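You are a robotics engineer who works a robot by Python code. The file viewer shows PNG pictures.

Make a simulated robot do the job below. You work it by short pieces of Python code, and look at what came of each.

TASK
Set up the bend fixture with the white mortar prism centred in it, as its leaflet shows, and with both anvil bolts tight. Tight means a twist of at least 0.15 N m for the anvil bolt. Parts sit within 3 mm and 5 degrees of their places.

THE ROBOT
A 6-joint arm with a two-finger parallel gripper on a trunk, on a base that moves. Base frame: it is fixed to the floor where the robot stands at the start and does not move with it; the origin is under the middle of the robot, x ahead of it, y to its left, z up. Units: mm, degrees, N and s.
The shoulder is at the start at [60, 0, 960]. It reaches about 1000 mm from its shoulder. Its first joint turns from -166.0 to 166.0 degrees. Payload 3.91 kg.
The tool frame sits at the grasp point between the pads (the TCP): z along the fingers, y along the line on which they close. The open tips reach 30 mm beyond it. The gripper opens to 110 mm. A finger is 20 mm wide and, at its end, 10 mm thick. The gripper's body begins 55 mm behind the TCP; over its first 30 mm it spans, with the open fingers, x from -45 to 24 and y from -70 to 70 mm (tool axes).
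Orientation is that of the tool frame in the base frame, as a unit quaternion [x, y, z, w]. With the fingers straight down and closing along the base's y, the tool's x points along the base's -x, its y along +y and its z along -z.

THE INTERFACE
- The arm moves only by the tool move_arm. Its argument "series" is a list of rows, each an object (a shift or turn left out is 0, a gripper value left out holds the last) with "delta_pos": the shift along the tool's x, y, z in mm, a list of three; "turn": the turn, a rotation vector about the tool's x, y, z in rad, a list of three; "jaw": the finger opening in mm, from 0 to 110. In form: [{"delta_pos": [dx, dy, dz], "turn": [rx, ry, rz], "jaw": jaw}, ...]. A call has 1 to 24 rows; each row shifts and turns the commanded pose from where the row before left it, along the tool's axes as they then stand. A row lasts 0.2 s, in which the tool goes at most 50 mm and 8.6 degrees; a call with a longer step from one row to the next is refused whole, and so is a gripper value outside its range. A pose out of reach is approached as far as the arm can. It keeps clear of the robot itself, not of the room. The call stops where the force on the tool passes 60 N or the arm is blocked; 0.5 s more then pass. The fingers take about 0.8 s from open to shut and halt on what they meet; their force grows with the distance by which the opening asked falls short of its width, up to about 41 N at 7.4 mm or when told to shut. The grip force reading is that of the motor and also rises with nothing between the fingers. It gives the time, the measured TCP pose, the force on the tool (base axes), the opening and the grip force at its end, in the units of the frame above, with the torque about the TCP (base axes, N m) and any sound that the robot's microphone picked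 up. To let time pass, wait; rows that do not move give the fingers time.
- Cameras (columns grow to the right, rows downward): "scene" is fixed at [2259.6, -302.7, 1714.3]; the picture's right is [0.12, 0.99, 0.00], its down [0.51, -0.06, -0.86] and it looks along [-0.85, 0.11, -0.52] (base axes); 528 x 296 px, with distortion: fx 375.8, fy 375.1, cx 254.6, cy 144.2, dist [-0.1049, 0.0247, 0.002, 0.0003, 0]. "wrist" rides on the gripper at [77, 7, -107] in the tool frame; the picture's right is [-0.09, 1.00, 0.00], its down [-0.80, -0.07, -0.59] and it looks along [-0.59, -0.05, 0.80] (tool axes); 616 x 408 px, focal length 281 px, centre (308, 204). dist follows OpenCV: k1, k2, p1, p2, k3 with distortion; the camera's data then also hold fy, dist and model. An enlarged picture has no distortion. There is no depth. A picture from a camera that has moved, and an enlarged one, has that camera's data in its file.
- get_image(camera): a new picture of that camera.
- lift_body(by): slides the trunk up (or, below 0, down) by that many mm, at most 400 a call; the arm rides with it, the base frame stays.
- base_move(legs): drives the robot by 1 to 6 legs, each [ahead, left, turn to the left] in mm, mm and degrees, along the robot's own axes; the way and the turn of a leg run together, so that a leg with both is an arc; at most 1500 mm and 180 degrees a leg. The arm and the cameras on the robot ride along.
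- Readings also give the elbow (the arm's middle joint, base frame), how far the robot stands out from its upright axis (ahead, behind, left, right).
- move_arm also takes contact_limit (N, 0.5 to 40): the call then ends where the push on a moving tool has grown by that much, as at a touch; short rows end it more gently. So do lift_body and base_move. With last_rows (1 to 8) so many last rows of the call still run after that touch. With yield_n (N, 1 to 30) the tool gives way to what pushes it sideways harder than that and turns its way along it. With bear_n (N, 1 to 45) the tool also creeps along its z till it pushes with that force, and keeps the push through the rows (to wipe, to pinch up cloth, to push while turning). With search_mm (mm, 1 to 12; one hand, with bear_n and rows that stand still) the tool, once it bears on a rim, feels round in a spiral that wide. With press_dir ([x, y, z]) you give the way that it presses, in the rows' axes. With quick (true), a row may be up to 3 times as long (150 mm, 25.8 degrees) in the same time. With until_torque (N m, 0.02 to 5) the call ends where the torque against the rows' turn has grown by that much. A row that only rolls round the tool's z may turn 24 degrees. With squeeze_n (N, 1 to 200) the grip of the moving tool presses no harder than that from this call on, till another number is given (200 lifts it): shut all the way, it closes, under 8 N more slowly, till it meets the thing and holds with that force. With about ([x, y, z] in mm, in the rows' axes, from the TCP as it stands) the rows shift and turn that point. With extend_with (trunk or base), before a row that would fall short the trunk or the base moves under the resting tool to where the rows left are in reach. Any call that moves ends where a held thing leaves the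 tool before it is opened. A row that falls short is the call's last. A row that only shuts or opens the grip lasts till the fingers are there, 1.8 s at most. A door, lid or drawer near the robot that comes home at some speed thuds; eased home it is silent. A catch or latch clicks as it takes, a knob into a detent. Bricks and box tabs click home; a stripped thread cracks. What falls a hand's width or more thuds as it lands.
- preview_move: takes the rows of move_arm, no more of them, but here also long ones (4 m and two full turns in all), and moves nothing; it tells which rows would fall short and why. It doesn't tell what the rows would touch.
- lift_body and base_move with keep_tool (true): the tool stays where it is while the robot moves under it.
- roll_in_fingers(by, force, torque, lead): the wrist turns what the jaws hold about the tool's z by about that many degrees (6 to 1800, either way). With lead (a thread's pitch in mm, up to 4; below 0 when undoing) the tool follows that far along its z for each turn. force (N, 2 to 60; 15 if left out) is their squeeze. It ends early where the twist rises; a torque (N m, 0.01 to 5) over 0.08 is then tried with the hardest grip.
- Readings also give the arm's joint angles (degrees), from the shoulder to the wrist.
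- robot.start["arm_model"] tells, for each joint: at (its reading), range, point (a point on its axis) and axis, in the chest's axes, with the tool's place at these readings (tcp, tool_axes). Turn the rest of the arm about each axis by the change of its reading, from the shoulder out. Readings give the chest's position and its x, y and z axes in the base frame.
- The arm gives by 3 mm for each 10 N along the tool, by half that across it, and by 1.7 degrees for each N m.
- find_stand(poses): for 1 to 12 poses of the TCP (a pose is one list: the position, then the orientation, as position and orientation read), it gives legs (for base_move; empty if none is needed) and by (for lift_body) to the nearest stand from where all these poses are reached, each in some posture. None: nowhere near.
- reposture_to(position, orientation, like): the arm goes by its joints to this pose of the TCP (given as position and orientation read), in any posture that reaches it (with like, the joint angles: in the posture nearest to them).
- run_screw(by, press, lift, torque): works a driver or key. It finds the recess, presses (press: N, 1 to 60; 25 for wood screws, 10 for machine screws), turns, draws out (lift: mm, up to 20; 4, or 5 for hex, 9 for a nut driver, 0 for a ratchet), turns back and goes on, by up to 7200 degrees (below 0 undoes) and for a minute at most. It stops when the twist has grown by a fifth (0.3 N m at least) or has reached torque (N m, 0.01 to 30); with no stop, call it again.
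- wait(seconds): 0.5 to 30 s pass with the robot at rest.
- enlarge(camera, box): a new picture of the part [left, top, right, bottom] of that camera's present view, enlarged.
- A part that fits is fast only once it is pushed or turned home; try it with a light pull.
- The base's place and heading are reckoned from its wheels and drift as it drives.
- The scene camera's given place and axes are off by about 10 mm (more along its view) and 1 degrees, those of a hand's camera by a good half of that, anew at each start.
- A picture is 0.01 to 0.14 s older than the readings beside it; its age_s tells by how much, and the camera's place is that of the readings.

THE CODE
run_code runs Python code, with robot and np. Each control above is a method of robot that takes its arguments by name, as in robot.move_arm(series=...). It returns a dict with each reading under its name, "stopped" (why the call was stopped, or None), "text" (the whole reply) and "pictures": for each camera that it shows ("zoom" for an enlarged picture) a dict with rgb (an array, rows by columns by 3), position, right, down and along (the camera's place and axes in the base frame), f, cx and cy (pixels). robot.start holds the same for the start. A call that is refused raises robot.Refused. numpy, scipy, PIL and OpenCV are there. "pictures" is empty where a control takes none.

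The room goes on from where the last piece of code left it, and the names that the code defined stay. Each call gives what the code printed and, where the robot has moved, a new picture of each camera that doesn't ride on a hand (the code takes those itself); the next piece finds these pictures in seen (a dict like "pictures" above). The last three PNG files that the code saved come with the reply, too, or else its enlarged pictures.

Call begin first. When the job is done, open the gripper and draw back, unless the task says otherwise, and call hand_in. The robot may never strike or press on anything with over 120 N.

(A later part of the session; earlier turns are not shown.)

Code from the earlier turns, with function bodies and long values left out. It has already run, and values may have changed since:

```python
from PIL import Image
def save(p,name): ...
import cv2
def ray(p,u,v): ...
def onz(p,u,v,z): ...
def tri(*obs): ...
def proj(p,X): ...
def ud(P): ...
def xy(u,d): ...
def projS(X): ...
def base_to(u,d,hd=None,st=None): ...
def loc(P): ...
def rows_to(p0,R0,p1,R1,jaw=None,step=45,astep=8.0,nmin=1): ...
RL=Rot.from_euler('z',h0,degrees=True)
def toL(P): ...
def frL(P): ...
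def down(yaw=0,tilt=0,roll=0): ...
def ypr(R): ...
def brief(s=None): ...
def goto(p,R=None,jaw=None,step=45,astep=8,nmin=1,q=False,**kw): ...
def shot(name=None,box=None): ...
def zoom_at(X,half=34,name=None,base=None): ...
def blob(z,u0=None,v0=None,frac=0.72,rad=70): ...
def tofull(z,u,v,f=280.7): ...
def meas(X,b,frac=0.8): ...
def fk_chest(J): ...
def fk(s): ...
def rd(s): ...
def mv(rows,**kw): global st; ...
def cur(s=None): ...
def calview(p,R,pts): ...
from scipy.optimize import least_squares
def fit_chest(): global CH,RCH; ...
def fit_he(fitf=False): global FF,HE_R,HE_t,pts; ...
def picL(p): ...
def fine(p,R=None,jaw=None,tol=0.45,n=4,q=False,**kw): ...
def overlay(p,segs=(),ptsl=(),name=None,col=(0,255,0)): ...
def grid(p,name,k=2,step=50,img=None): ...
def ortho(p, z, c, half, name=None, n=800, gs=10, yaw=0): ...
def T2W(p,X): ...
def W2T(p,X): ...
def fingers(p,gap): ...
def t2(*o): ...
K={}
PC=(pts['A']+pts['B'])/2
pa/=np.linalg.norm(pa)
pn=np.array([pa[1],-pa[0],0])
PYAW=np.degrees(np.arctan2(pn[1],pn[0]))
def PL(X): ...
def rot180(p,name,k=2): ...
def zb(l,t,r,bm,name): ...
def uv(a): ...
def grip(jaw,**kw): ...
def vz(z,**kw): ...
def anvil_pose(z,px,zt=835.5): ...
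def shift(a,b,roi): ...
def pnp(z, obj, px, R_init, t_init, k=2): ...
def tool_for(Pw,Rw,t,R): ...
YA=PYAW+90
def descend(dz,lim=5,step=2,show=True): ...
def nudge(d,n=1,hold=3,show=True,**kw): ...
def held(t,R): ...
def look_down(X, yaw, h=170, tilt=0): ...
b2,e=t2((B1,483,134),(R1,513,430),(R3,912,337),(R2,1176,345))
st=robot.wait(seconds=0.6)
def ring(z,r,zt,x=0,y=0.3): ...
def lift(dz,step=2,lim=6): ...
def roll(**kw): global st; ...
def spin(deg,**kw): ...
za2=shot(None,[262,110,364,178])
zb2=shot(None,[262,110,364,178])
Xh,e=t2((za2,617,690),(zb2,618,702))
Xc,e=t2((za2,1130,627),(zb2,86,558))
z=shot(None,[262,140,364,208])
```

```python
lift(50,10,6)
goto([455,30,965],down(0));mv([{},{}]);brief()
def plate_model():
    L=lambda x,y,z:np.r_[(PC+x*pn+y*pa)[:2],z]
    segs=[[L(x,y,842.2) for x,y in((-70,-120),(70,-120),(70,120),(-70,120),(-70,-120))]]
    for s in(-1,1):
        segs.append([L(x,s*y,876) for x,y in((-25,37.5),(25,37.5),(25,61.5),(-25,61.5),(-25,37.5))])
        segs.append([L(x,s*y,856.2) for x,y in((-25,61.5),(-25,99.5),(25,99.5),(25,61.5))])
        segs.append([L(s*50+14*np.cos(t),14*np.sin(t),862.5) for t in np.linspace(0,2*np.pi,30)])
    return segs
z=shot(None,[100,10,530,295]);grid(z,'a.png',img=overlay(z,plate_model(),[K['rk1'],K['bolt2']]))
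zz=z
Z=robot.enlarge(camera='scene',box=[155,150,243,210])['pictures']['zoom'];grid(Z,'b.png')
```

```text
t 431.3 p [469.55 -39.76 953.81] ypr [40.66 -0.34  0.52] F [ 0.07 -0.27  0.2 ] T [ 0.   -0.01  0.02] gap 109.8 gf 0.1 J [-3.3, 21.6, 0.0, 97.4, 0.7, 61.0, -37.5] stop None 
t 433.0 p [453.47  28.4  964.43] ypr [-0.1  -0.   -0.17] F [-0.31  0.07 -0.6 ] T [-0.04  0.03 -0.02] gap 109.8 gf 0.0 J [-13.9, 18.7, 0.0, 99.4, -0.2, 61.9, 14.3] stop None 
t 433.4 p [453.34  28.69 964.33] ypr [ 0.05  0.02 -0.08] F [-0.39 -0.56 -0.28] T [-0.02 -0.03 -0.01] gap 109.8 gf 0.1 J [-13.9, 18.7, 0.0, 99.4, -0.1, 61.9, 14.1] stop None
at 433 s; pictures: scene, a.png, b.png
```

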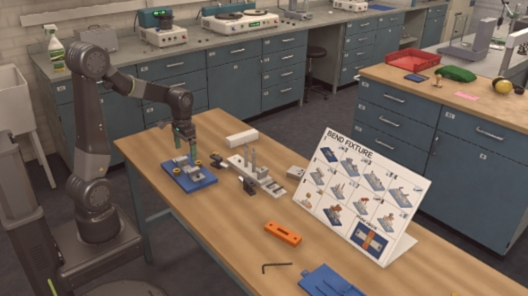

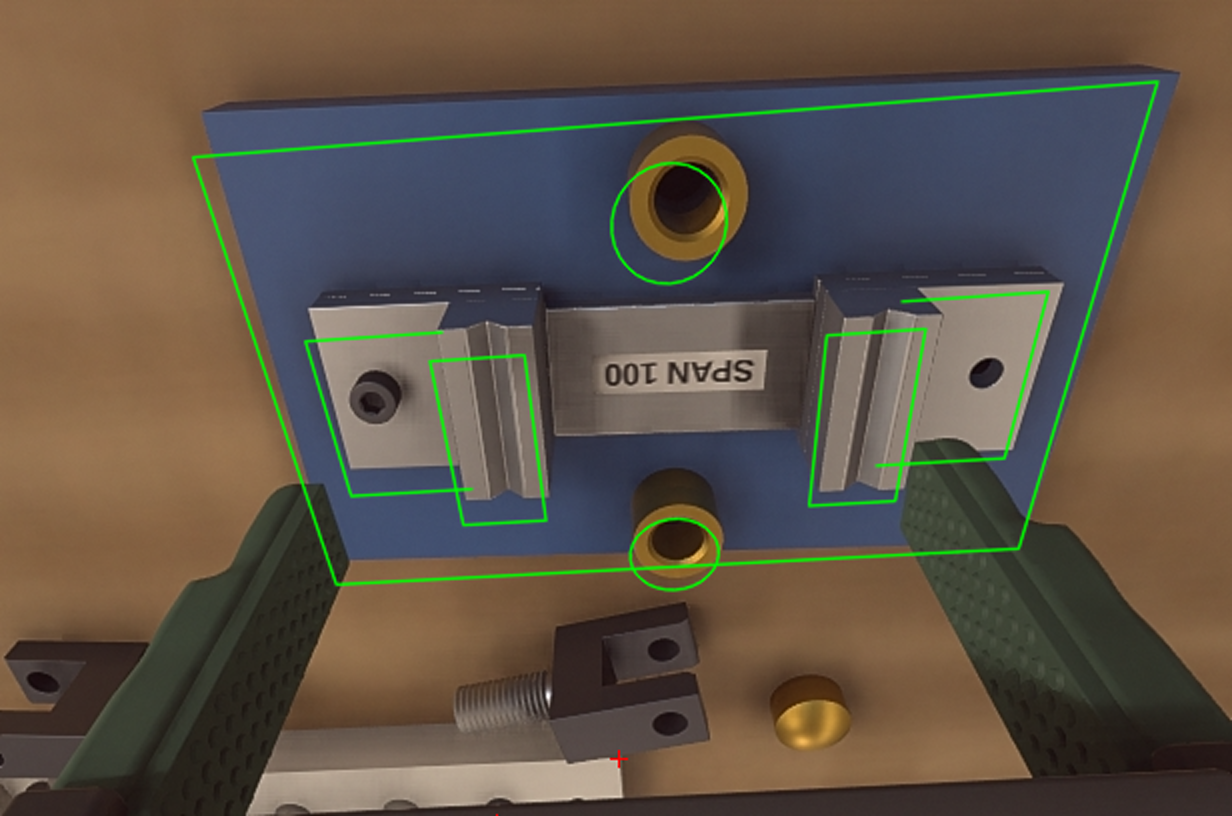

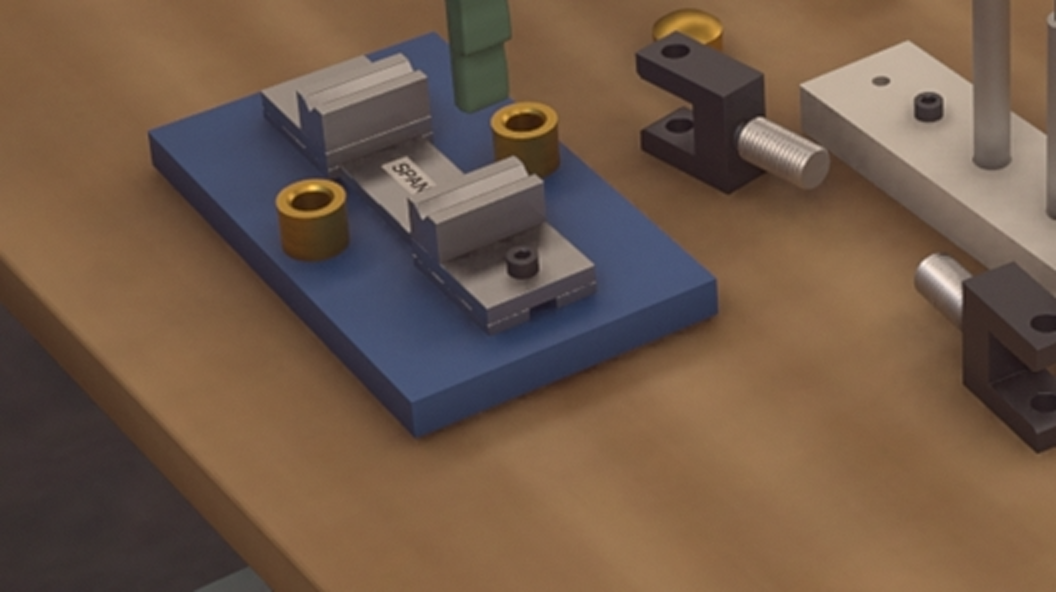

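```python
def set_plate(c,yaw):
    global PC,pa,pn,PYAW,YA
    PC=np.r_[c[:2],842.3];PYAW=yaw;pn=uv(yaw);pa=uv(yaw+90);YA=yaw+90
def LP(x,y,z): return np.r_[(PC+x*pn+y*pa)[:2],z]
def fit_plate(obs,apply=True):
    def res(x):
        r=[]
        for z,(lx,ly,lz),(u,v) in obs:
            P=np.r_[x[:2],lz]+lx*uv(x[2])+ly*uv(x[2]+90);r+=list(proj(z,P)*2+.5-[u,v])
        return r
    s=least_squares(res,[PC[0],PC[1],PYAW]);print('plate',s.x,'res',np.round(s.fun,1))
    if apply: set_plate(s.x,s.x[2])
    return s.x
fit_plate([(zz,(-69.8,-119.7,842.2),(203,113)),(zz,(-69.8,119.7,842.2),(1180,73)),(zz,(69.8,-119.7,842.2),(348,560)),(zz,(-50,0,862.5),(688,197)),(zz,(50,0,862.5),(678,541)),(zz,(0,85.5,856.2),(986,373))])
print(PL(onz(zz,374/2-.25,402/2-.25,864.4)))
bA=LP(0,-86,864.4)
goto([bA[0],bA[1],930],down(YA+20),jaw=21);fine([bA[0],bA[1],915],down(YA+20))
za2=shot(None,[250,110,370,190]);grid(za2,'a.png',img=overlay(za2,[ring(za2,6.5,za2['tcp'][2]-864.4,0,0)]))
```

```text
plate [465.12  47.95  -2.38] res [  0.3   2.7   2.7  -2.1 -13.6   3.1   1.6   2.6   2.6  -0.7   3.2  -0.8]
[ -1.38 -85.81 864.4 ]
t 436.7 p [462.7 -36.5 930.1] ypr [107.85  -0.08  -0.08] F [ 0.14 -0.55  0.  ] T [ 0.    0.02 -0.01] gap 26.1 gf 0.0 J [-4.1, 22.9, 0.0, 100.5, 0.1, 56.5, -103.6] stop None 
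t 439.4 p [460.27 -38.06 914.2 ] ypr [107.64  -0.05  -0.18] F [ 0.3   0.52 -0.4 ] T [-0.01 -0.   -0.01] gap 21.1 gf 0.1 J [-3.9, 24.2, 0.0, 102.0, 0.1, 53.6, -103.6] stop None
at 439 s; pictures: scene, a.png
```

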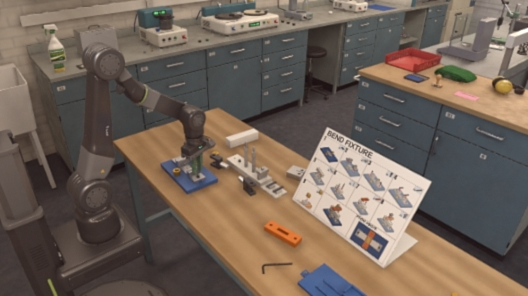

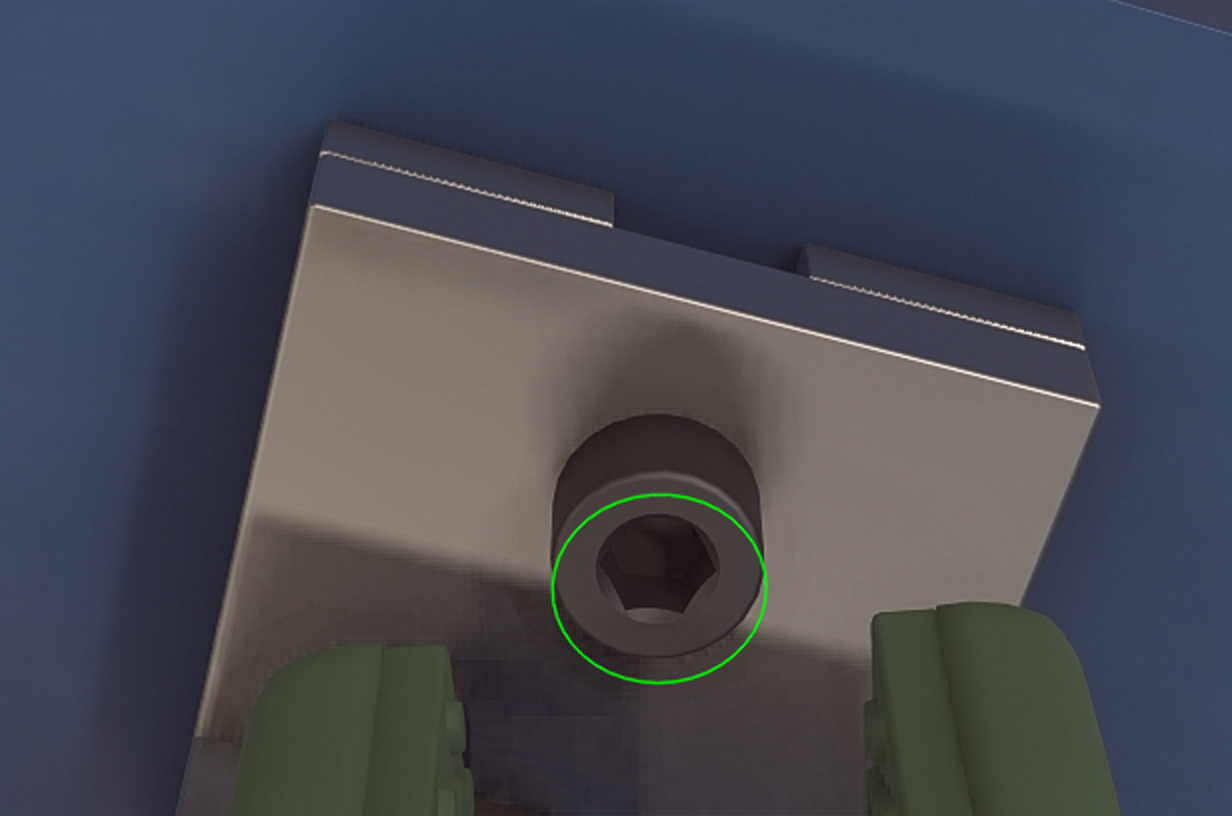

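```python
spin(180)
zb2=shot(None,[250,110,370,190]);grid(zb2,'a.png',img=overlay(zb2,[ring(zb2,6.5,zb2['tcp'][2]-864.4,0,0)]))
```

```text
t 442.2 p [460.06 -39.02 914.02] ypr [-72.48  -0.19   0.12] F [-1.03  0.02 -0.5 ] T [ 0.03 -0.02  0.  ] gap 21.1 gf 0.1 J [-3.9, 24.2, 0.0, 102.1, -0.2, 53.5, 76.7] stop None
at 442 s; pictures: scene, a.png
```

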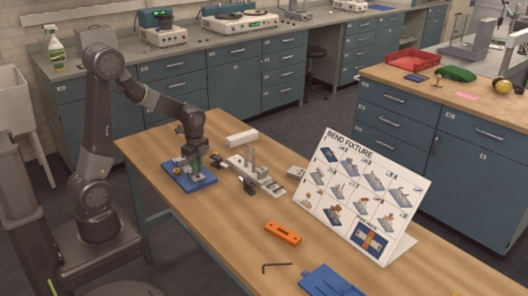

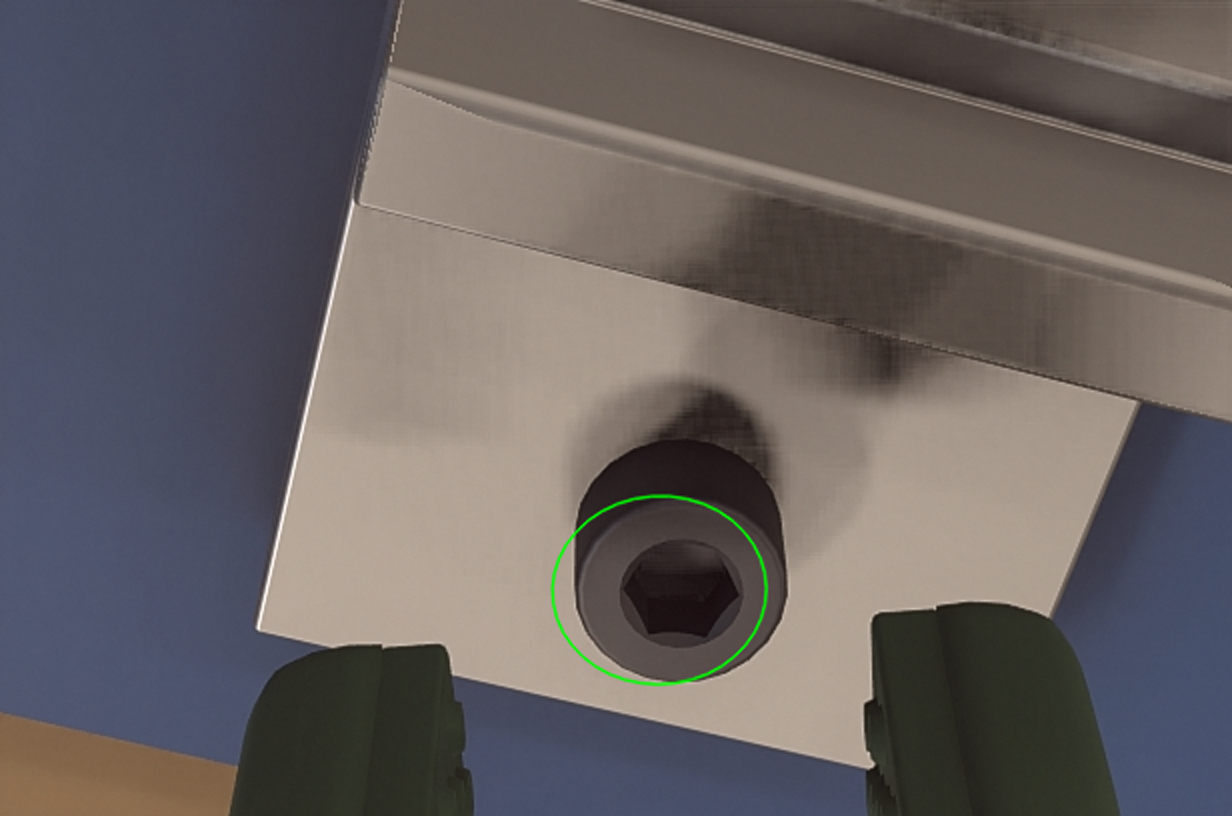

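```python
Xh,e=t2((za2,658,568),(zb2,682,593));print(Xh,e,PL(Xh))
Xc,e=t2((za2,1100,406),(zb2,257,630));print(Xc,e,PL(Xc))
print('gap under head',Xh[2]-Xc[2]-8)
spin(-180)
goto([Xh[0],Xh[1],893],down(YA+25),step=6,contact_limit=4);fine([Xh[0],Xh[1],888],down(YA+25),tol=0.35,n=6,step=3)
z=shot(None,[262,140,364,208]);grid(z,'a.png',img=overlay(z,[ring(z,6.5,z['tcp'][2]-Xh[2],0,0.3)]))
```

```text
[461.21 -39.18 864.11] [0.45, 0.45] [ -0.28 -87.23 864.11]
[436.36 -52.14 856.33] [0.41, 0.41] [ -24.58 -101.21  856.33]
gap under head -0.21542462698641884
t 445.0 p [461.3  -37.48 913.79] ypr [107.92   0.21  -0.22] F [-1.09  0.52  0.  ] T [ 0.02  0.01 -0.01] gap 21.1 gf 0.1 J [-4.1, 24.3, 0.0, 102.0, -0.2, 53.4, -103.5] stop None 
t 446.5 p [461.37 -39.09 892.73] ypr [112.27  -0.26   0.27] F [ 0.48  0.42 -0.2 ] T [-0.01 -0.04  0.02] gap 21.1 gf 0.1 J [-3.7, 26.8, 0.0, 102.8, 0.2, 50.7, -108.5] stop None 
t 450.3 p [460.27 -39.86 888.38] ypr [112.37  -0.1   -0.2 ] F [-1.26  0.62  0.2 ] T [ 0.01 -0.02 -0.02] gap 21.1 gf 0.0 J [-3.6, 27.0, 0.0, 103.5, 0.2, 49.3, -108.7] stop None
at 450 s; pictures: scene, a.png
```

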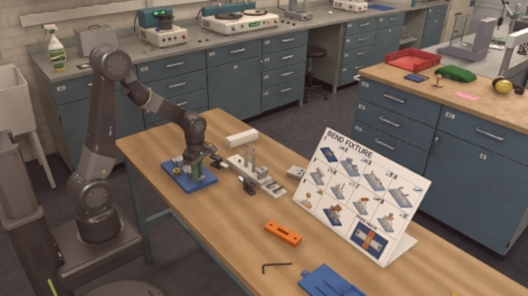

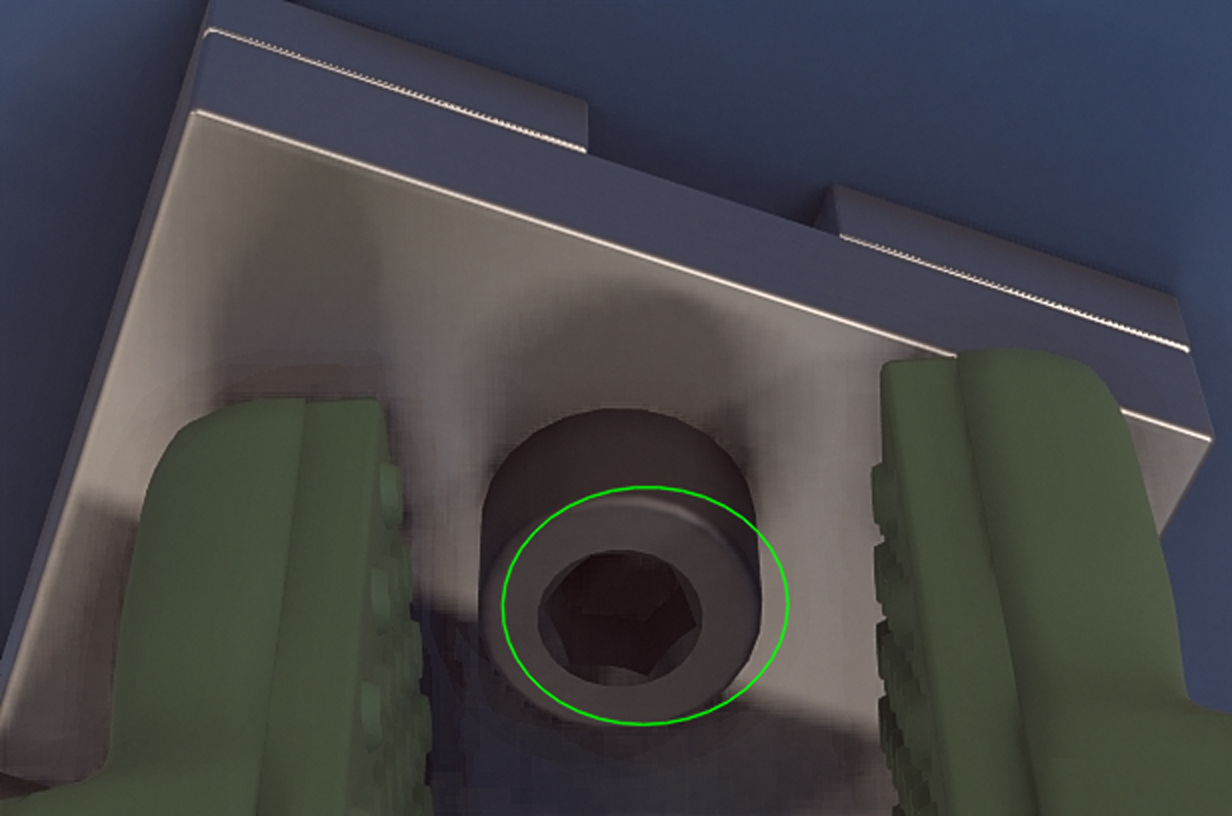

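```python
mv([{'delta_pos':[-0.5,-1.1,0.8]},{},{}]);brief()
grip(0,squeeze_n=200);st=robot.wait(seconds=0.6);brief()
def tz(n=4):
    global st
    v=[]
    for i in range(n):
        mv([{}]);v.append(st['wrist_torque'][2])
    return np.mean(v)
z0=shot(None,[262,140,364,208]);grid(z0,'a.png')
print('T0',tz())
for i in range(8):
    mv([{'turn':[0,0,float(np.radians(3))]},{}]);T=tz();print(i,round(T,3),end=' ');brief()
    if T>0.24: break
z=shot(None,[262,140,364,208]);grid(z,'b.png')
```

```text
t 451.0 p [462.52 -38.33 887.59] ypr [112.37  -0.1   -0.2 ] F [ 0.08  0.04 -0.26] T [-0.02  0.   -0.01] gap 21.1 gf 0.1 J [-3.8, 27.3, 0.0, 103.2, 0.2, 49.3, -108.5] stop None 
t 452.2 p [462.06 -39.32 886.98] ypr [112.94  -0.09   0.01] F [-1.14 -1.3  -0.14] T [-0.04  0.05  0.07] gap 11.9 gf 41.0 J [-3.7, 27.4, 0.0, 103.2, 0.1, 49.4, -109.1] stop None 
t 452.8 p [462.06 -39.32 886.98] ypr [112.94  -0.09   0.01] F [-1.85 -2.76  0.25] T [-0.04 -0.    0.04] gap 11.9 gf 40.8 J [-3.7, 27.4, 0.0, 103.2, 0.1, 49.4, -109.1] stop None 
T0 0.04
0 0.082 t 455.8 p [461.48 -39.22 886.74] ypr [109.77   0.03   0.15] F [-0.03 -2.95 -0.44] T [-0.04 -0.    0.06] gap 11.9 gf 41.6 J [-3.8, 27.4, 0.0, 103.3, -0.1, 49.4, -105.7] stop None 
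1 0.075 t 457.5 p [461.47 -39.35 887.  ] ypr [106.86   0.24   0.3 ] F [-2.02 -4.66 -0.17] T [-0.13  0.03  0.06] gap 11.9 gf 41.3 J [-3.9, 27.4, 0.0, 103.3, -0.4, 49.5, -102.5] stop None 
2 0.058 t 459.4 p [461.42 -38.66 886.58] ypr [103.86   0.27   0.19] F [-1.32 -5.3   1.25] T [-0.15 -0.03  0.04] gap 11.9 gf 40.8 J [-4.0, 27.4, 0.0, 103.4, -0.4, 49.3, -99.4] stop None 
3 0.062 t 461.2 p [461.88 -38.9  886.67] ypr [100.83   0.36   0.08] F [-3.21 -2.66  1.76] T [-0.05  0.01  0.04] gap 12.0 gf 41.4 J [-4.0, 27.4, 0.0, 103.4, -0.5, 49.2, -96.3] stop None 
4 0.045 t 462.9 p [461.5  -39.22 887.01] ypr [97.77  0.07 -0.06] F [-2.78  0.42  1.27] T [-0.02  0.09 -0.03] gap 12.0 gf 40.9 J [-3.8, 27.3, 0.0, 103.4, -0.1, 49.2, -93.7] stop None 
5 0.062 t 464.6 p [461.65 -38.8  886.82] ypr [94.83  0.14  0.14] F [-4.64 -2.19  1.69] T [-0.05  0.07  0.06] gap 11.9 gf 40.6 J [-3.9, 27.4, 0.0, 103.3, -0.2, 49.4, -90.6] stop None 
6 0.09 t 466.5 p [461.55 -38.53 886.47] ypr [91.87  0.08  0.34] F [-3.84 -2.47  1.2 ] T [-0.09  0.14  0.09] gap 12.0 gf 41.2 J [-3.9, 27.5, 0.0, 103.2, -0.1, 49.6, -87.7] stop None 
7 0.062 t 468.4 p [461.46 -38.4  886.91] ypr [88.9   0.24  0.22] F [-3.62 -2.24  0.83] T [-0.06  0.21  0.06] gap 12.0 gf 41.8 J [-4.0, 27.4, 0.0, 103.3, -0.3, 49.5, -84.5] stop None
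at 468 s; pictures: scene, a.png, b.png
```

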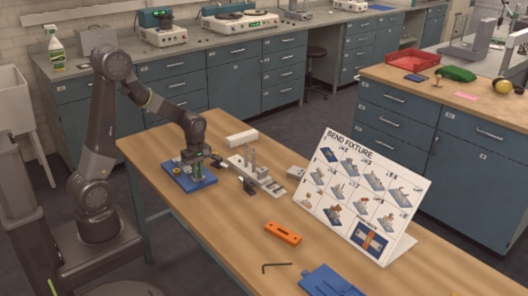

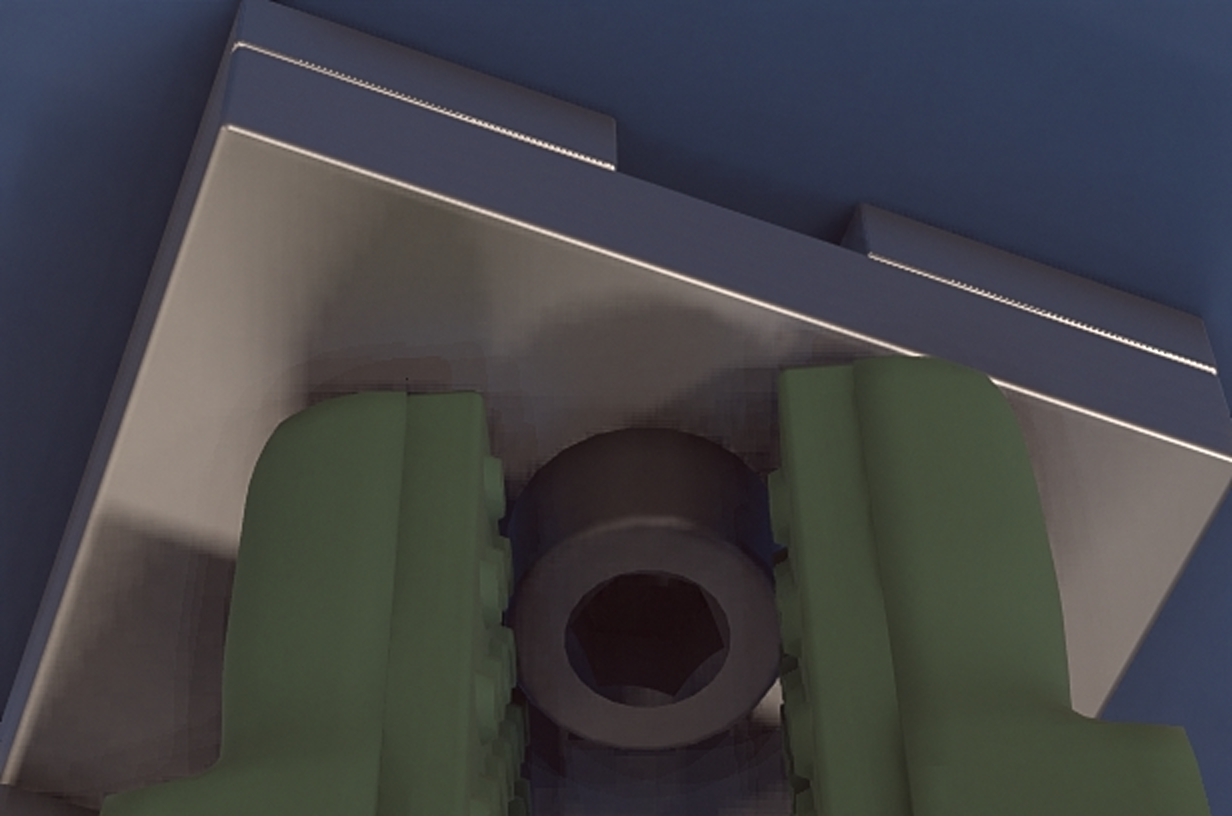

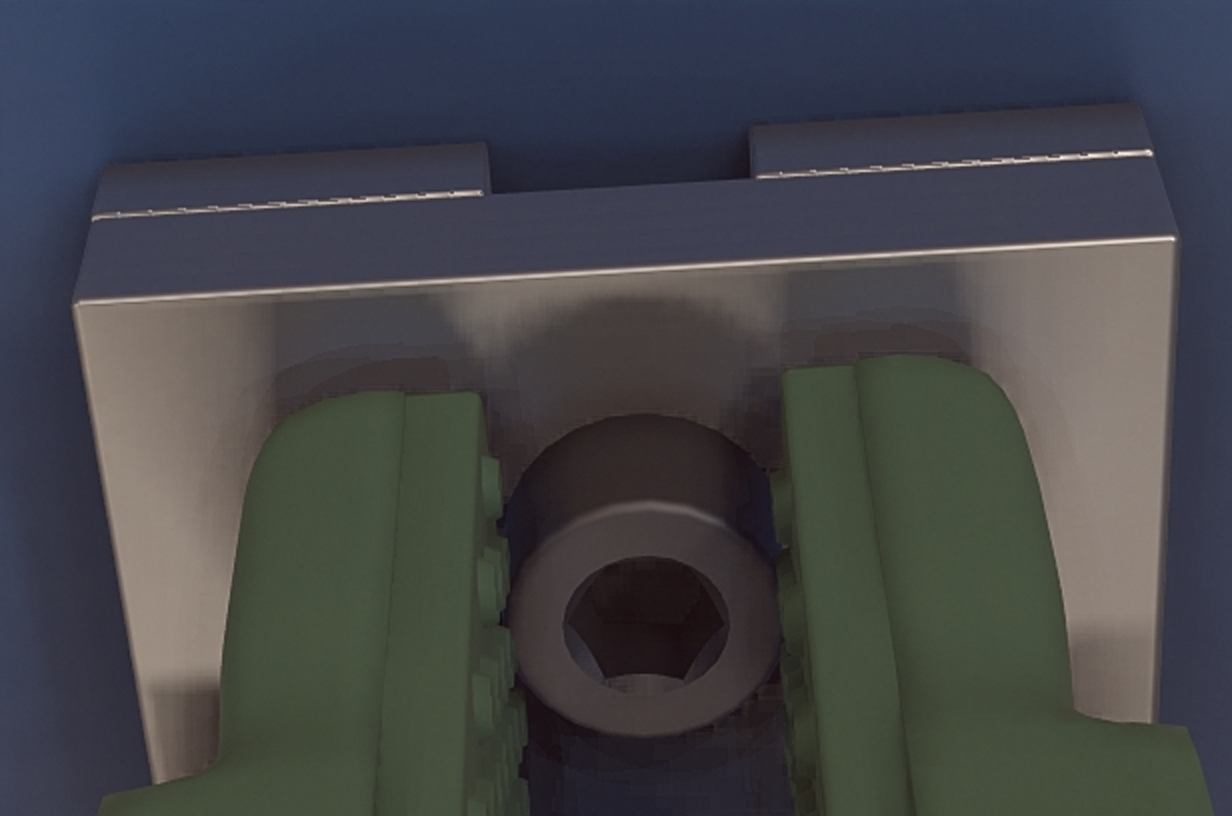

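```python
def bright(a,g=0.5): return (255*(np.clip(a/255.*1.3,0,1))**g).astype(np.uint8)
ims=[]
def headcrop():
    z=shot(None,[262,140,364,208]);return bright(z['rgb'][240:390,243:403])
ims.append(headcrop())
for i in range(9):
    mv([{'turn':[0,0,float(np.radians(5))]},{}]);T=tz();print(i,round(T,3),end=' ');brief();ims.append(headcrop())
    if T>0.24: break
while len(ims)<10: ims.append(ims[0]*0)
Image.fromarray(cv2.resize(np.vstack([np.hstack(ims[:5]),np.hstack(ims[5:10])]),None,fx=1.8,fy=1.8,interpolation=cv2.INTER_CUBIC)).save('a.png')
```

```text
0 0.092 t 470.1 p [461.73 -37.84 886.89] ypr [83.67  0.15  0.42] F [-3.99 -1.56 -0.09] T [-0.04  0.07  0.1 ] gap 12.0 gf 41.3 J [-4.0, 27.5, 0.0, 103.1, -0.1, 49.8, -79.4] stop None 
1 0.07 t 471.9 p [461.75 -37.84 887.16] ypr [78.77  0.13  0.21] F [-2.01  0.05 -0.01] T [-0.    0.09  0.07] gap 12.0 gf 41.5 J [-4.0, 27.4, 0.0, 103.2, -0.1, 49.6, -74.5] stop None 
2 0.012 t 473.8 p [462.11 -37.82 887.16] ypr [73.47  0.11  0.11] F [-2.6  -0.22  0.  ] T [-0.02 -0.06 -0.01] gap 11.9 gf 40.7 J [-4.0, 27.4, 0.0, 103.2, -0.1, 49.5, -69.2] stop None 
3 0.015 t 475.5 p [462.1  -37.82 886.89] ypr [68.97  0.21  0.28] F [-2.6   0.68 -0.08] T [-0.02  0.03  0.01] gap 11.7 gf 41.3 J [-4.0, 27.5, 0.0, 103.1, -0.1, 49.7, -64.7] stop None 
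4 0.03 t 477.3 p [461.55 -37.59 886.92] ypr [63.7  -0.04 -0.05] F [ 0.73 -2.26 -0.28] T [-0.04  0.05  0.03] gap 11.4 gf 41.1 J [-4.0, 27.3, 0.0, 103.4, 0.0, 49.2, -59.5] stop None 
5 0.038 t 479.0 p [462.22 -37.96 886.99] ypr [58.84 -0.05  0.08] F [-1.34  2.95  0.38] T [ 0.02 -0.04  0.02] gap 11.5 gf 41.2 J [-3.9, 27.4, 0.0, 103.2, 0.1, 49.4, -54.8] stop None 
6 -0.005 t 480.7 p [461.98 -37.98 887.41] ypr [53.84  0.09  0.24] F [-2.6  -0.39  2.16] T [-0.01  0.06  0.01] gap 10.5 gf 41.1 J [-3.9, 27.4, 0.0, 103.1, 0.1, 49.7, -49.8] stop None 
7 0.07 t 482.4 p [461.76 -37.99 887.69] ypr [48.86  0.31 -0.11] F [ 0.95 -2.26  1.44] T [ 0.02 -0.03  0.06] gap 10.5 gf 41.1 J [-4.1, 27.3, 0.0, 103.3, -0.4, 49.5, -44.3] stop None 
8 0.078 t 484.1 p [461.98 -38.12 888.2 ] ypr [43.63  0.04 -0.15] F [ 0.14 -2.13  1.15] T [-0.04 -0.02  0.04] gap 10.5 gf 41.3 J [-4.0, 27.2, 0.0, 103.3, -0.2, 49.4, -39.3] stop None
at 484 s; pictures: scene, a.png
```

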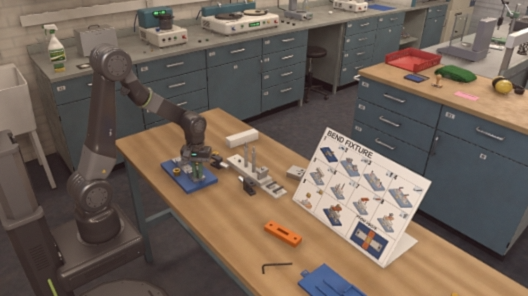

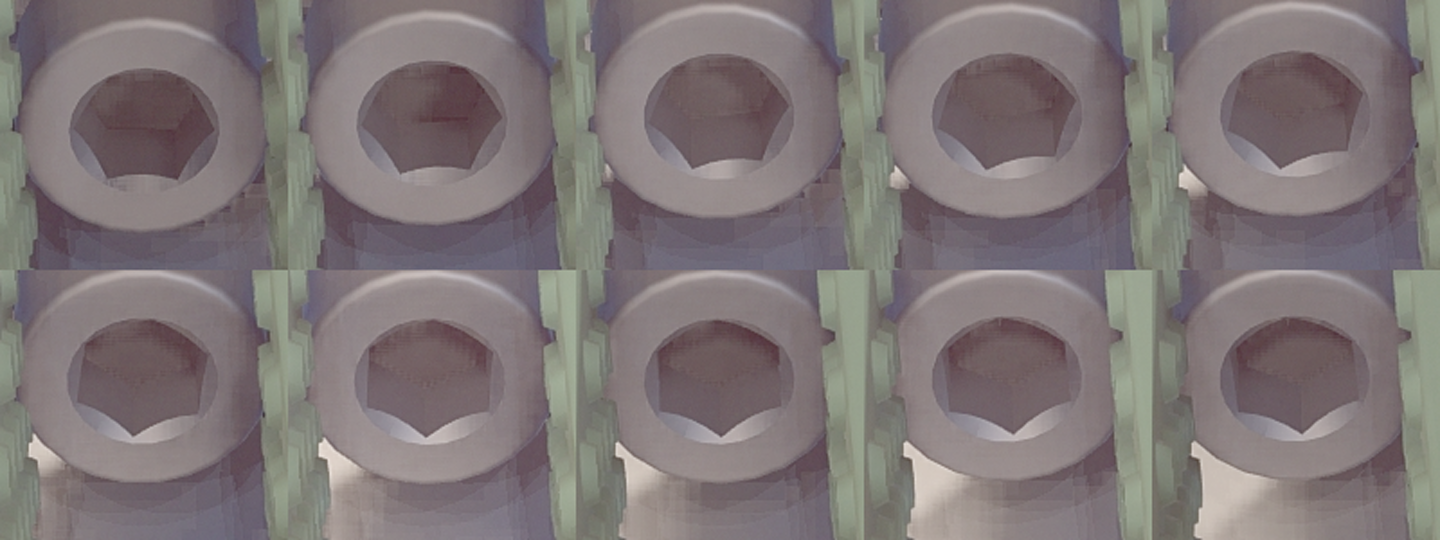

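```python
grip(21)
fine([Xh[0]+0.4,Xh[1]+0.6,887.5],down(YA+45),tol=0.4,n=5,step=3)
grip(0,squeeze_n=200);st=robot.wait(seconds=0.5);brief()
ims=[headcrop()]
mv([{'turn':[0,0,float(np.radians(8))]} for i in range(10)],until_torque=0.22);brief();print(st['text'].split('\n')[-2:]);ims.append(headcrop())
print(tz());ims.append(headcrop())
Image.fromarray(cv2.resize(np.hstack(ims),None,fx=2.5,fy=2.5,interpolation=cv2.INTER_CUBIC)).save('a.png')
```

```text
t 485.3 p [461.8  -37.44 886.82] ypr [43.63  0.2  -0.02] F [ 0.35 -1.06  0.94] T [ 0.02 -0.05  0.01] gap 20.7 gf 0.1 J [-4.1, 27.4, 0.0, 103.3, -0.2, 49.4, -39.2] stop None 
t 490.5 p [461.41 -38.53 886.32] ypr [132.67   0.03   0.07] F [-0.32 -0.16 -1.  ] T [ 0.02 -0.01 -0.01] gap 20.7 gf 0.0 J [-3.9, 27.4, 0.0, 103.4, -0.1, 49.2, -128.5] stop None 
t 491.7 p [461.98 -38.76 886.82] ypr [132.23   0.09   0.12] F [ 0.62 -1.09  0.75] T [-0.06  0.04 -0.02] gap 12.0 gf 41.2 J [-3.9, 27.4, 0.0, 103.3, -0.2, 49.3, -128.0] stop None 
t 492.2 p [461.98 -38.76 886.82] ypr [132.23   0.09   0.12] F [ 1.17 -1.92  1.78] T [-0.08 -0.01 -0.04] gap 12.0 gf 41.4 J [-3.9, 27.4, 0.0, 103.3, -0.2, 49.3, -128.0] stop None 
STOPPED: stopped in row 6: the torque grew by the amount asked; the commanded pose is now the measured one
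t 494.9 p [460.7  -37.9  886.98] ypr [90.07  0.02 -0.66] F [3.1  0.15 0.2 ] T [ 0.06 -0.08 -0.01] gap 11.7 gf 41.3 J [-4.0, 27.0, 0.0, 103.9, -0.1, 48.4, -85.8] stop stopped in row 6: the torque grew by the amount asked; the commanded pose is now the measured one 
['chest axes: [[-0.508, 0.8614, -0.0011], [-0.8614, -0.508, 0.0], [-0.0006, 0.001, 1.0]]', 'stopped in row 6: the torque grew by the amount asked; the commanded pose is now the measured one']
-0.022500000000000003
at 496 s; pictures: scene, a.png
```

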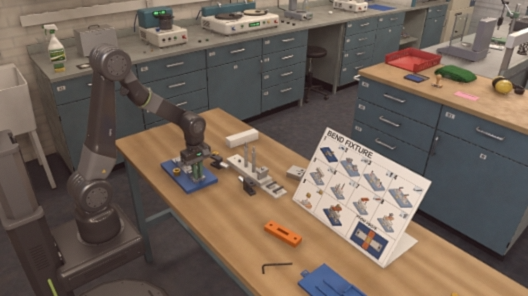

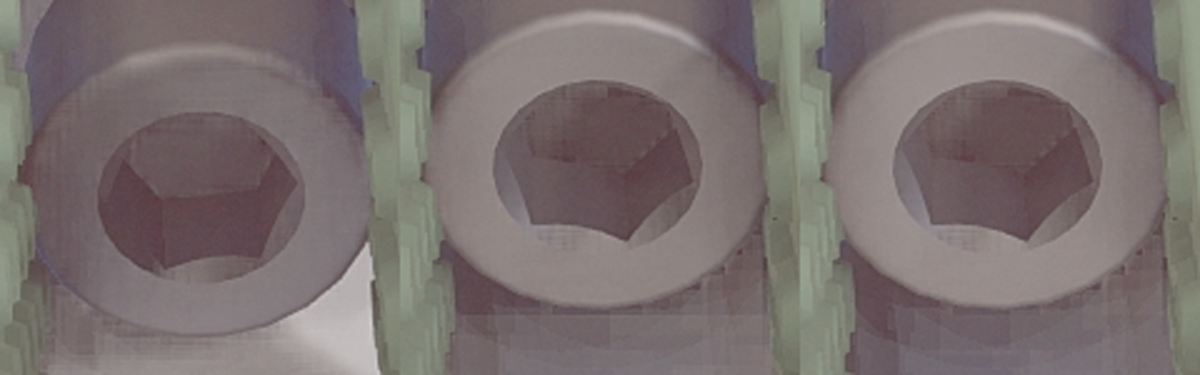

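```python
def stroke(P,thr,y0,n=10,da=8,sq=200,zt=None):
    grip_q(21)
    fine(P,down(y0),tol=0.4,n=4,step=3,q=True,astep=8.5)
    grip_q(0,squeeze_n=sq);T0=tz(3);F0=RL.inv().apply(st['mean force'])
    a=headcrop();ya=ypr(cur()[1])[0];g0=st['finger_gap']
    mv([{'turn':[0,0,float(np.radians(da))]} for i in range(n)],until_torque=thr)
    yb=ypr(cur()[1])[0];s=st['stopped']
    print('thr',thr,'T0 %.3f'%T0,'F0',F0,'turned %.1f'%((ya-yb)%360),'gap',g0,st['finger_gap'],'T',st['wrist_torque'][2],'p',cur()[0],'HIT' if s else 'no stop')
    return a,headcrop()
def grip_q(jaw,**kw): mv([{'jaw':float(jaw)},{},{}],**kw)
ims=[]
PA=np.array([Xh[0]+0.3,Xh[1]+0.5,887.6])
for thr in (0.2,0.26,0.32):
    ims.append(np.vstack(stroke(PA,thr,YA+45)))
Image.fromarray(cv2.resize(np.hstack(ims),None,fx=2.2,fy=2.2,interpolation=cv2.INTER_CUBIC)).save('a.png')
```

```text
STOPPED: stopped in row 6: the torque grew by the amount asked; the commanded pose is now the measured one
thr 0.2 T0 0.020 F0 [-0.88 -1.09  0.15] turned 33.0 gap 12.0 10.7 T -0.09 p [460.68 -36.66 887.53] HIT
STOPPED: stopped in row 7: the torque grew by the amount asked; the commanded pose is now the measured one
thr 0.26 T0 0.020 F0 [-0.99 -0.45 -0.08] turned 38.9 gap 11.9 10.2 T -0.09 p [461.14 -38.16 888.45] HIT
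STOPPED: stopped in row 8: the torque grew by the amount asked; the commanded pose is now the measured one
thr 0.32 T0 0.043 F0 [-1.23 -1.19 -0.42] turned 52.1 gap 12.0 10.5 T 0.02 p [461.33 -37.45 888.46] HIT
at 522 s; pictures: scene, a.png
```

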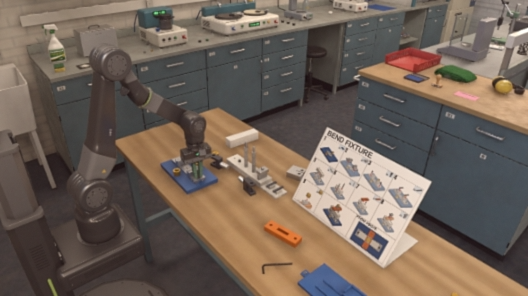

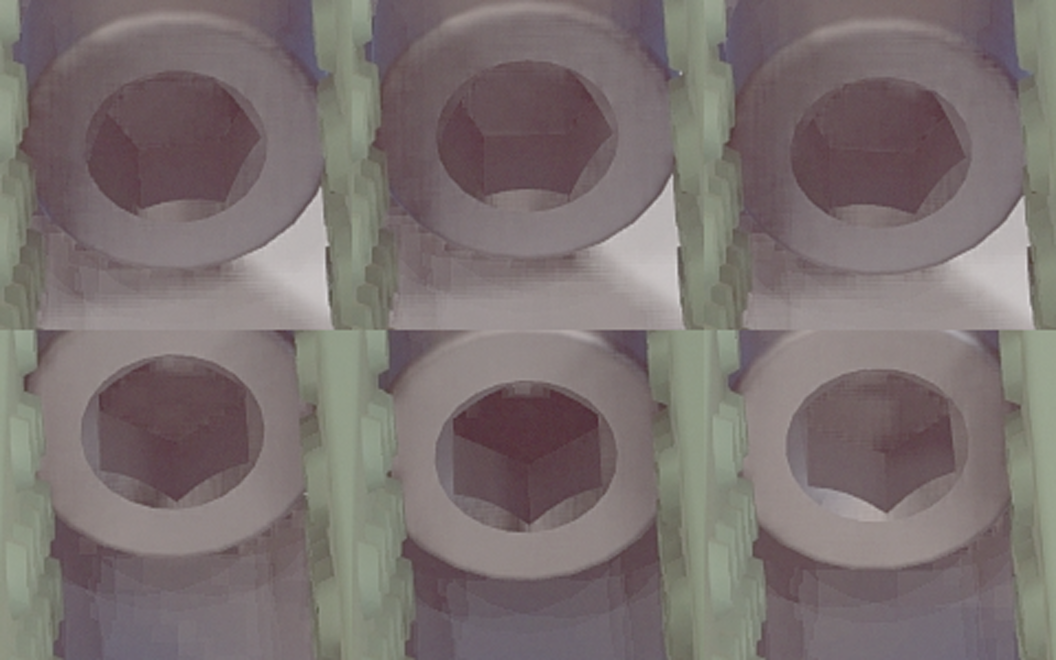

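```python
grip_q(21);fine(PA,down(YA+45),tol=0.4,n=4,step=3,q=True,astep=8.5)
grip_q(0,squeeze_n=200);print(tz(3));ims=[headcrop()]
for i in range(14):
    mv([{'turn':[0,0,float(np.radians(6))]}]);T1=st['wrist_torque'][2];T=tz(3)
    print(i,T1,round(T,3),'yaw %.1f'%ypr(cur()[1])[0],st['finger_gap'],RL.inv().apply(st['mean force']),cur()[0]);ims.append(headcrop())
    if T>0.3: break
while len(ims)<15: ims.append(ims[0]*0)
Image.fromarray(cv2.resize(np.vstack([np.hstack(ims[:5]),np.hstack(ims[5:10]),np.hstack(ims[10:15])]),None,fx=1.8,fy=1.8,interpolation=cv2.INTER_CUBIC)).save('a.png')
```

```text
0.07333333333333335
0 0.22 0.103 yaw 126.7 11.8 [-0.84 -2.05 -0.02] [461.05 -37.46 887.09]
1 0.23 0.103 yaw 120.8 11.9 [-0.34 -0.95 -0.15] [460.42 -37.92 886.59]
2 0.19 0.127 yaw 114.8 12.0 [-1.36 -1.07  0.16] [460.91 -37.86 886.6 ]
3 0.12 0.053 yaw 108.9 12.0 [-3.24 -0.08  0.45] [461.56 -38.53 887.01]
4 0.07 0.0 yaw 102.6 11.9 [-0.42 -2.39 -0.22] [461.1  -38.42 887.18]
5 0.08 0.033 yaw 96.8 11.7 [-0.17 -1.84 -0.72] [461.63 -37.84 887.01]
6 0.13 0.053 yaw 90.9 11.7 [-0.36  2.51 -0.06] [461.12 -38.29 886.92]
7 0.05 0.0 yaw 85.0 11.7 [ 0.83 -2.22 -0.25] [460.9  -38.29 887.2 ]
8 0.13 0.053 yaw 78.7 11.4 [1.97 0.33 0.34] [461.02 -38.31 887.04]
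9 0.16 0.093 yaw 73.1 11.5 [2.31 0.54 0.55] [461.43 -37.71 887.3 ]
10 0.23 0.1 yaw 67.0 11.7 [-0.45  1.34 -0.4 ] [461.42 -38.97 886.92]
11 0.06 0.103 yaw 60.9 11.7 [ 2.66  0.32 -3.2 ] [461.26 -38.3  887.61]
12 0.2 0.117 yaw 55.0 11.8 [ 2.1   0.69 -2.98] [461.36 -38.57 887.96]
13 0.14 0.087 yaw 48.8 12.1 [ 1.79 -0.08 -2.56] [460.62 -38.9  887.62]
at 549 s; pictures: scene, a.png
```

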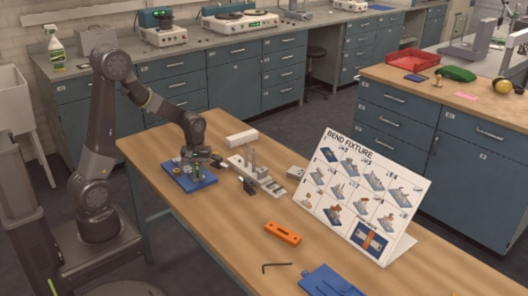

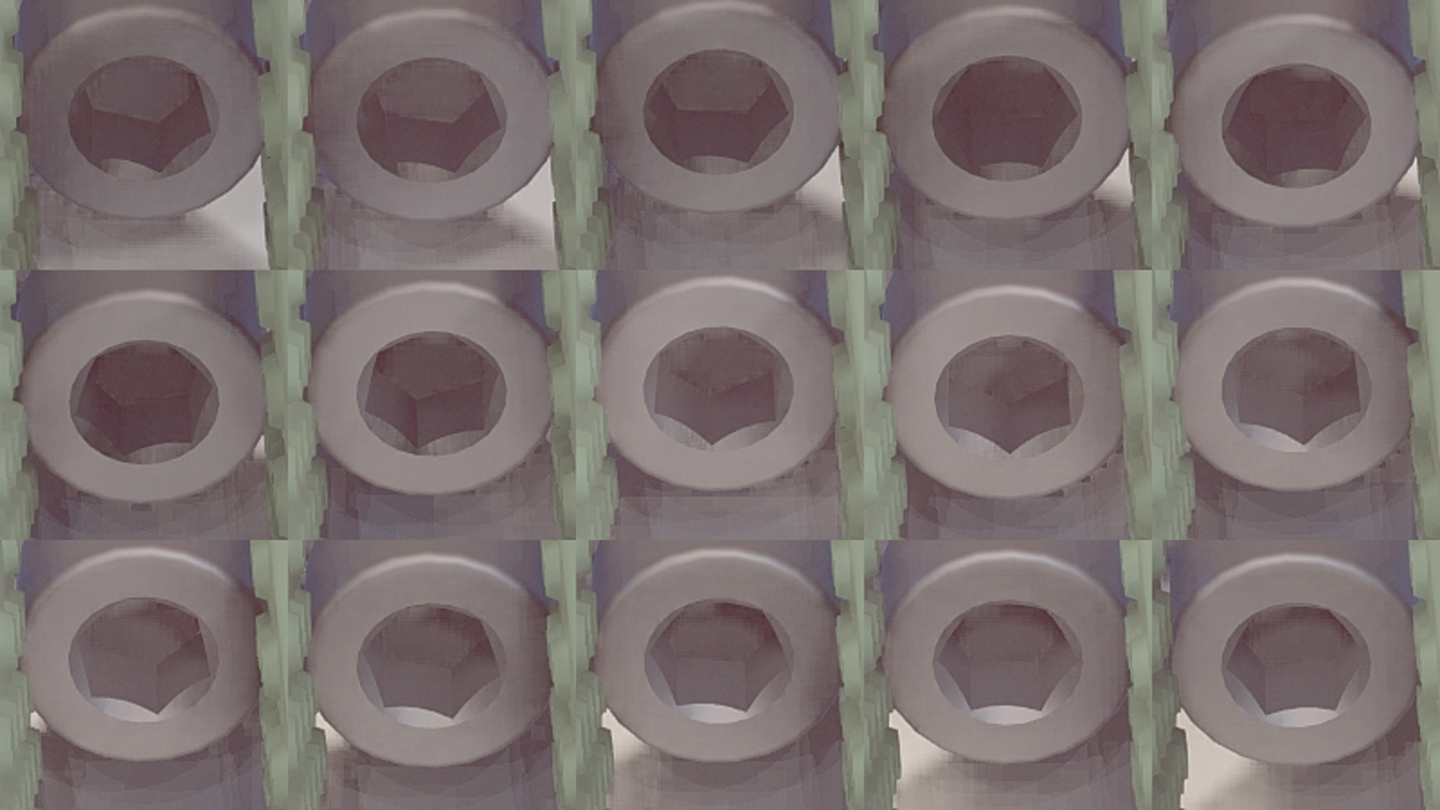

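```python
ims=[]
for thr in (0.35,0.4,0.4):
    ims.append(np.vstack(stroke(PA,thr,YA+45,n=7,da=12)))
Image.fromarray(cv2.resize(np.hstack(ims),None,fx=2.2,fy=2.2,interpolation=cv2.INTER_CUBIC)).save('a.png')
```

```text
thr 0.35 T0 0.017 F0 [2.21 1.74 0.54] turned 83.7 gap 11.5 12.3 T 0.1 p [461.43 -38.99 887.19] no stop
thr 0.4 T0 0.120 F0 [-1.4  -2.19  0.28] turned 83.9 gap 10.9 11.9 T 0.17 p [462.03 -38.67 887.83] no stop
thr 0.4 T0 0.033 F0 [-0.   -2.46  1.45] turned 84.0 gap 10.6 11.9 T 0.19 p [461.61 -38.41 888.13] no stop
at 579 s; pictures: scene, a.png
```

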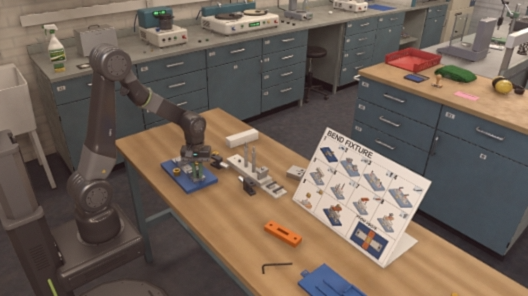

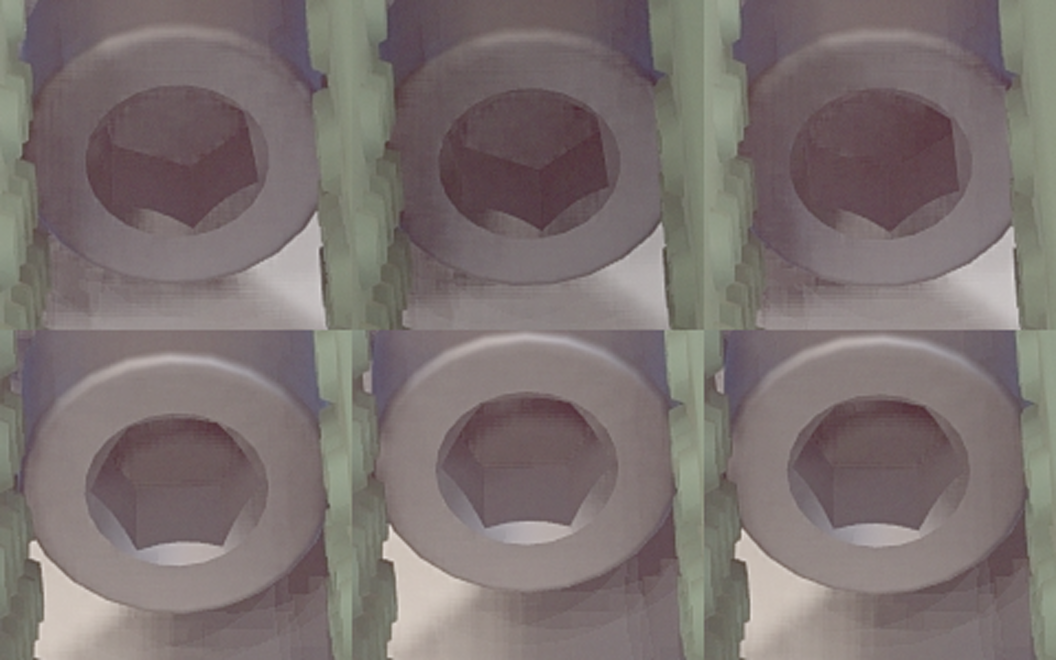

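```python
grip_q(21);spin(-25);lift(30,6,5);vz(1030)
goto([b2[0],b2[1],1030],down(68),jaw=26)
goto([b2[0],b2[1],960],down(68),step=15,contact_limit=4);fine([b2[0],b2[1],958],down(68))
z=shot();grid(z,'a.png')
goto([b2[0],b2[1],897],down(68),step=10,contact_limit=4)
if not st['stopped']: fine([b2[0],b2[1],892],down(68))
z=shot(None,[250,120,370,200]);grid(z,'b.png',img=overlay(z,[ring(z,6.5,z['tcp'][2]-852.3)]))
```

```text
t 581.2 p [461.75 -39.22 888.11] ypr [73.87  0.04 -0.08] F [-0.07 -0.31 -0.4 ] T [ 0.03 -0.03  0.  ] gap 20.6 gf 0.0 J [-3.8, 27.2, 0.0, 103.3, -0.1, 49.4, -69.8] stop None 
t 582.7 p [462.31 -37.83 919.19] ypr [73.76  0.01 -0.18] F [-0.06  0.5   0.5 ] T [ 0.01 -0.01 -0.03] gap 20.6 gf 0.0 J [-4.0, 23.9, 0.0, 101.4, -0.1, 54.5, -69.5] stop None 
t 583.9 p [ 460.95  -37.32 1027.47] ypr [73.73  0.06 -0.09] F [ 0.46  0.19 -0.2 ] T [ 0.02 -0.01  0.  ] gap 20.6 gf 0.0 J [-4.1, 15.1, 0.0, 92.3, -0.1, 72.5, -69.4] stop None 
t 585.5 p [ 668.31  -37.15 1031.83] ypr [67.87 -0.39 -0.11] F [-0.02  0.36 -0.5 ] T [0.02 0.01 0.02] gap 26.0 gf 0.1 J [-2.5, 41.2, 0.0, 53.4, 0.3, 85.1, -65.2] stop None 
t 588.8 p [671.34 -40.52 959.84] ypr [67.92  0.14  0.09] F [0.72 1.43 0.2 ] T [ 0.01  0.01 -0.01] gap 26.0 gf 0.1 J [-2.3, 44.8, 0.0, 59.1, -0.1, 76.2, -65.4] stop None 
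t 591.0 p [668.68 -37.48 957.71] ypr [67.82  0.1  -0.  ] F [-0.35 -0.6   1.  ] T [-0.03 -0.01  0.01] gap 26.0 gf 0.0 J [-2.6, 44.5, 0.0, 60.0, -0.1, 75.5, -65.0] stop None 
t 594.0 p [668.39 -38.52 895.02] ypr [68.34  0.14  0.09] F [-0.43  0.25  0.2 ] T [ 0.02 -0.02  0.01] gap 26.0 gf 0.1 J [-2.5, 48.3, 0.0, 64.0, -0.1, 67.8, -65.6] stop None 
t 596.1 p [668.82 -37.44 891.86] ypr [67.94  0.18  0.18] F [ 0.16 -0.32 -0.6 ] T [ 0.01 -0.01 -0.04] gap 26.0 gf 0.0 J [-2.6, 48.6, 0.0, 64.0, -0.1, 67.6, -65.1] stop None
at 596 s; pictures: scene, a.png, b.png
```

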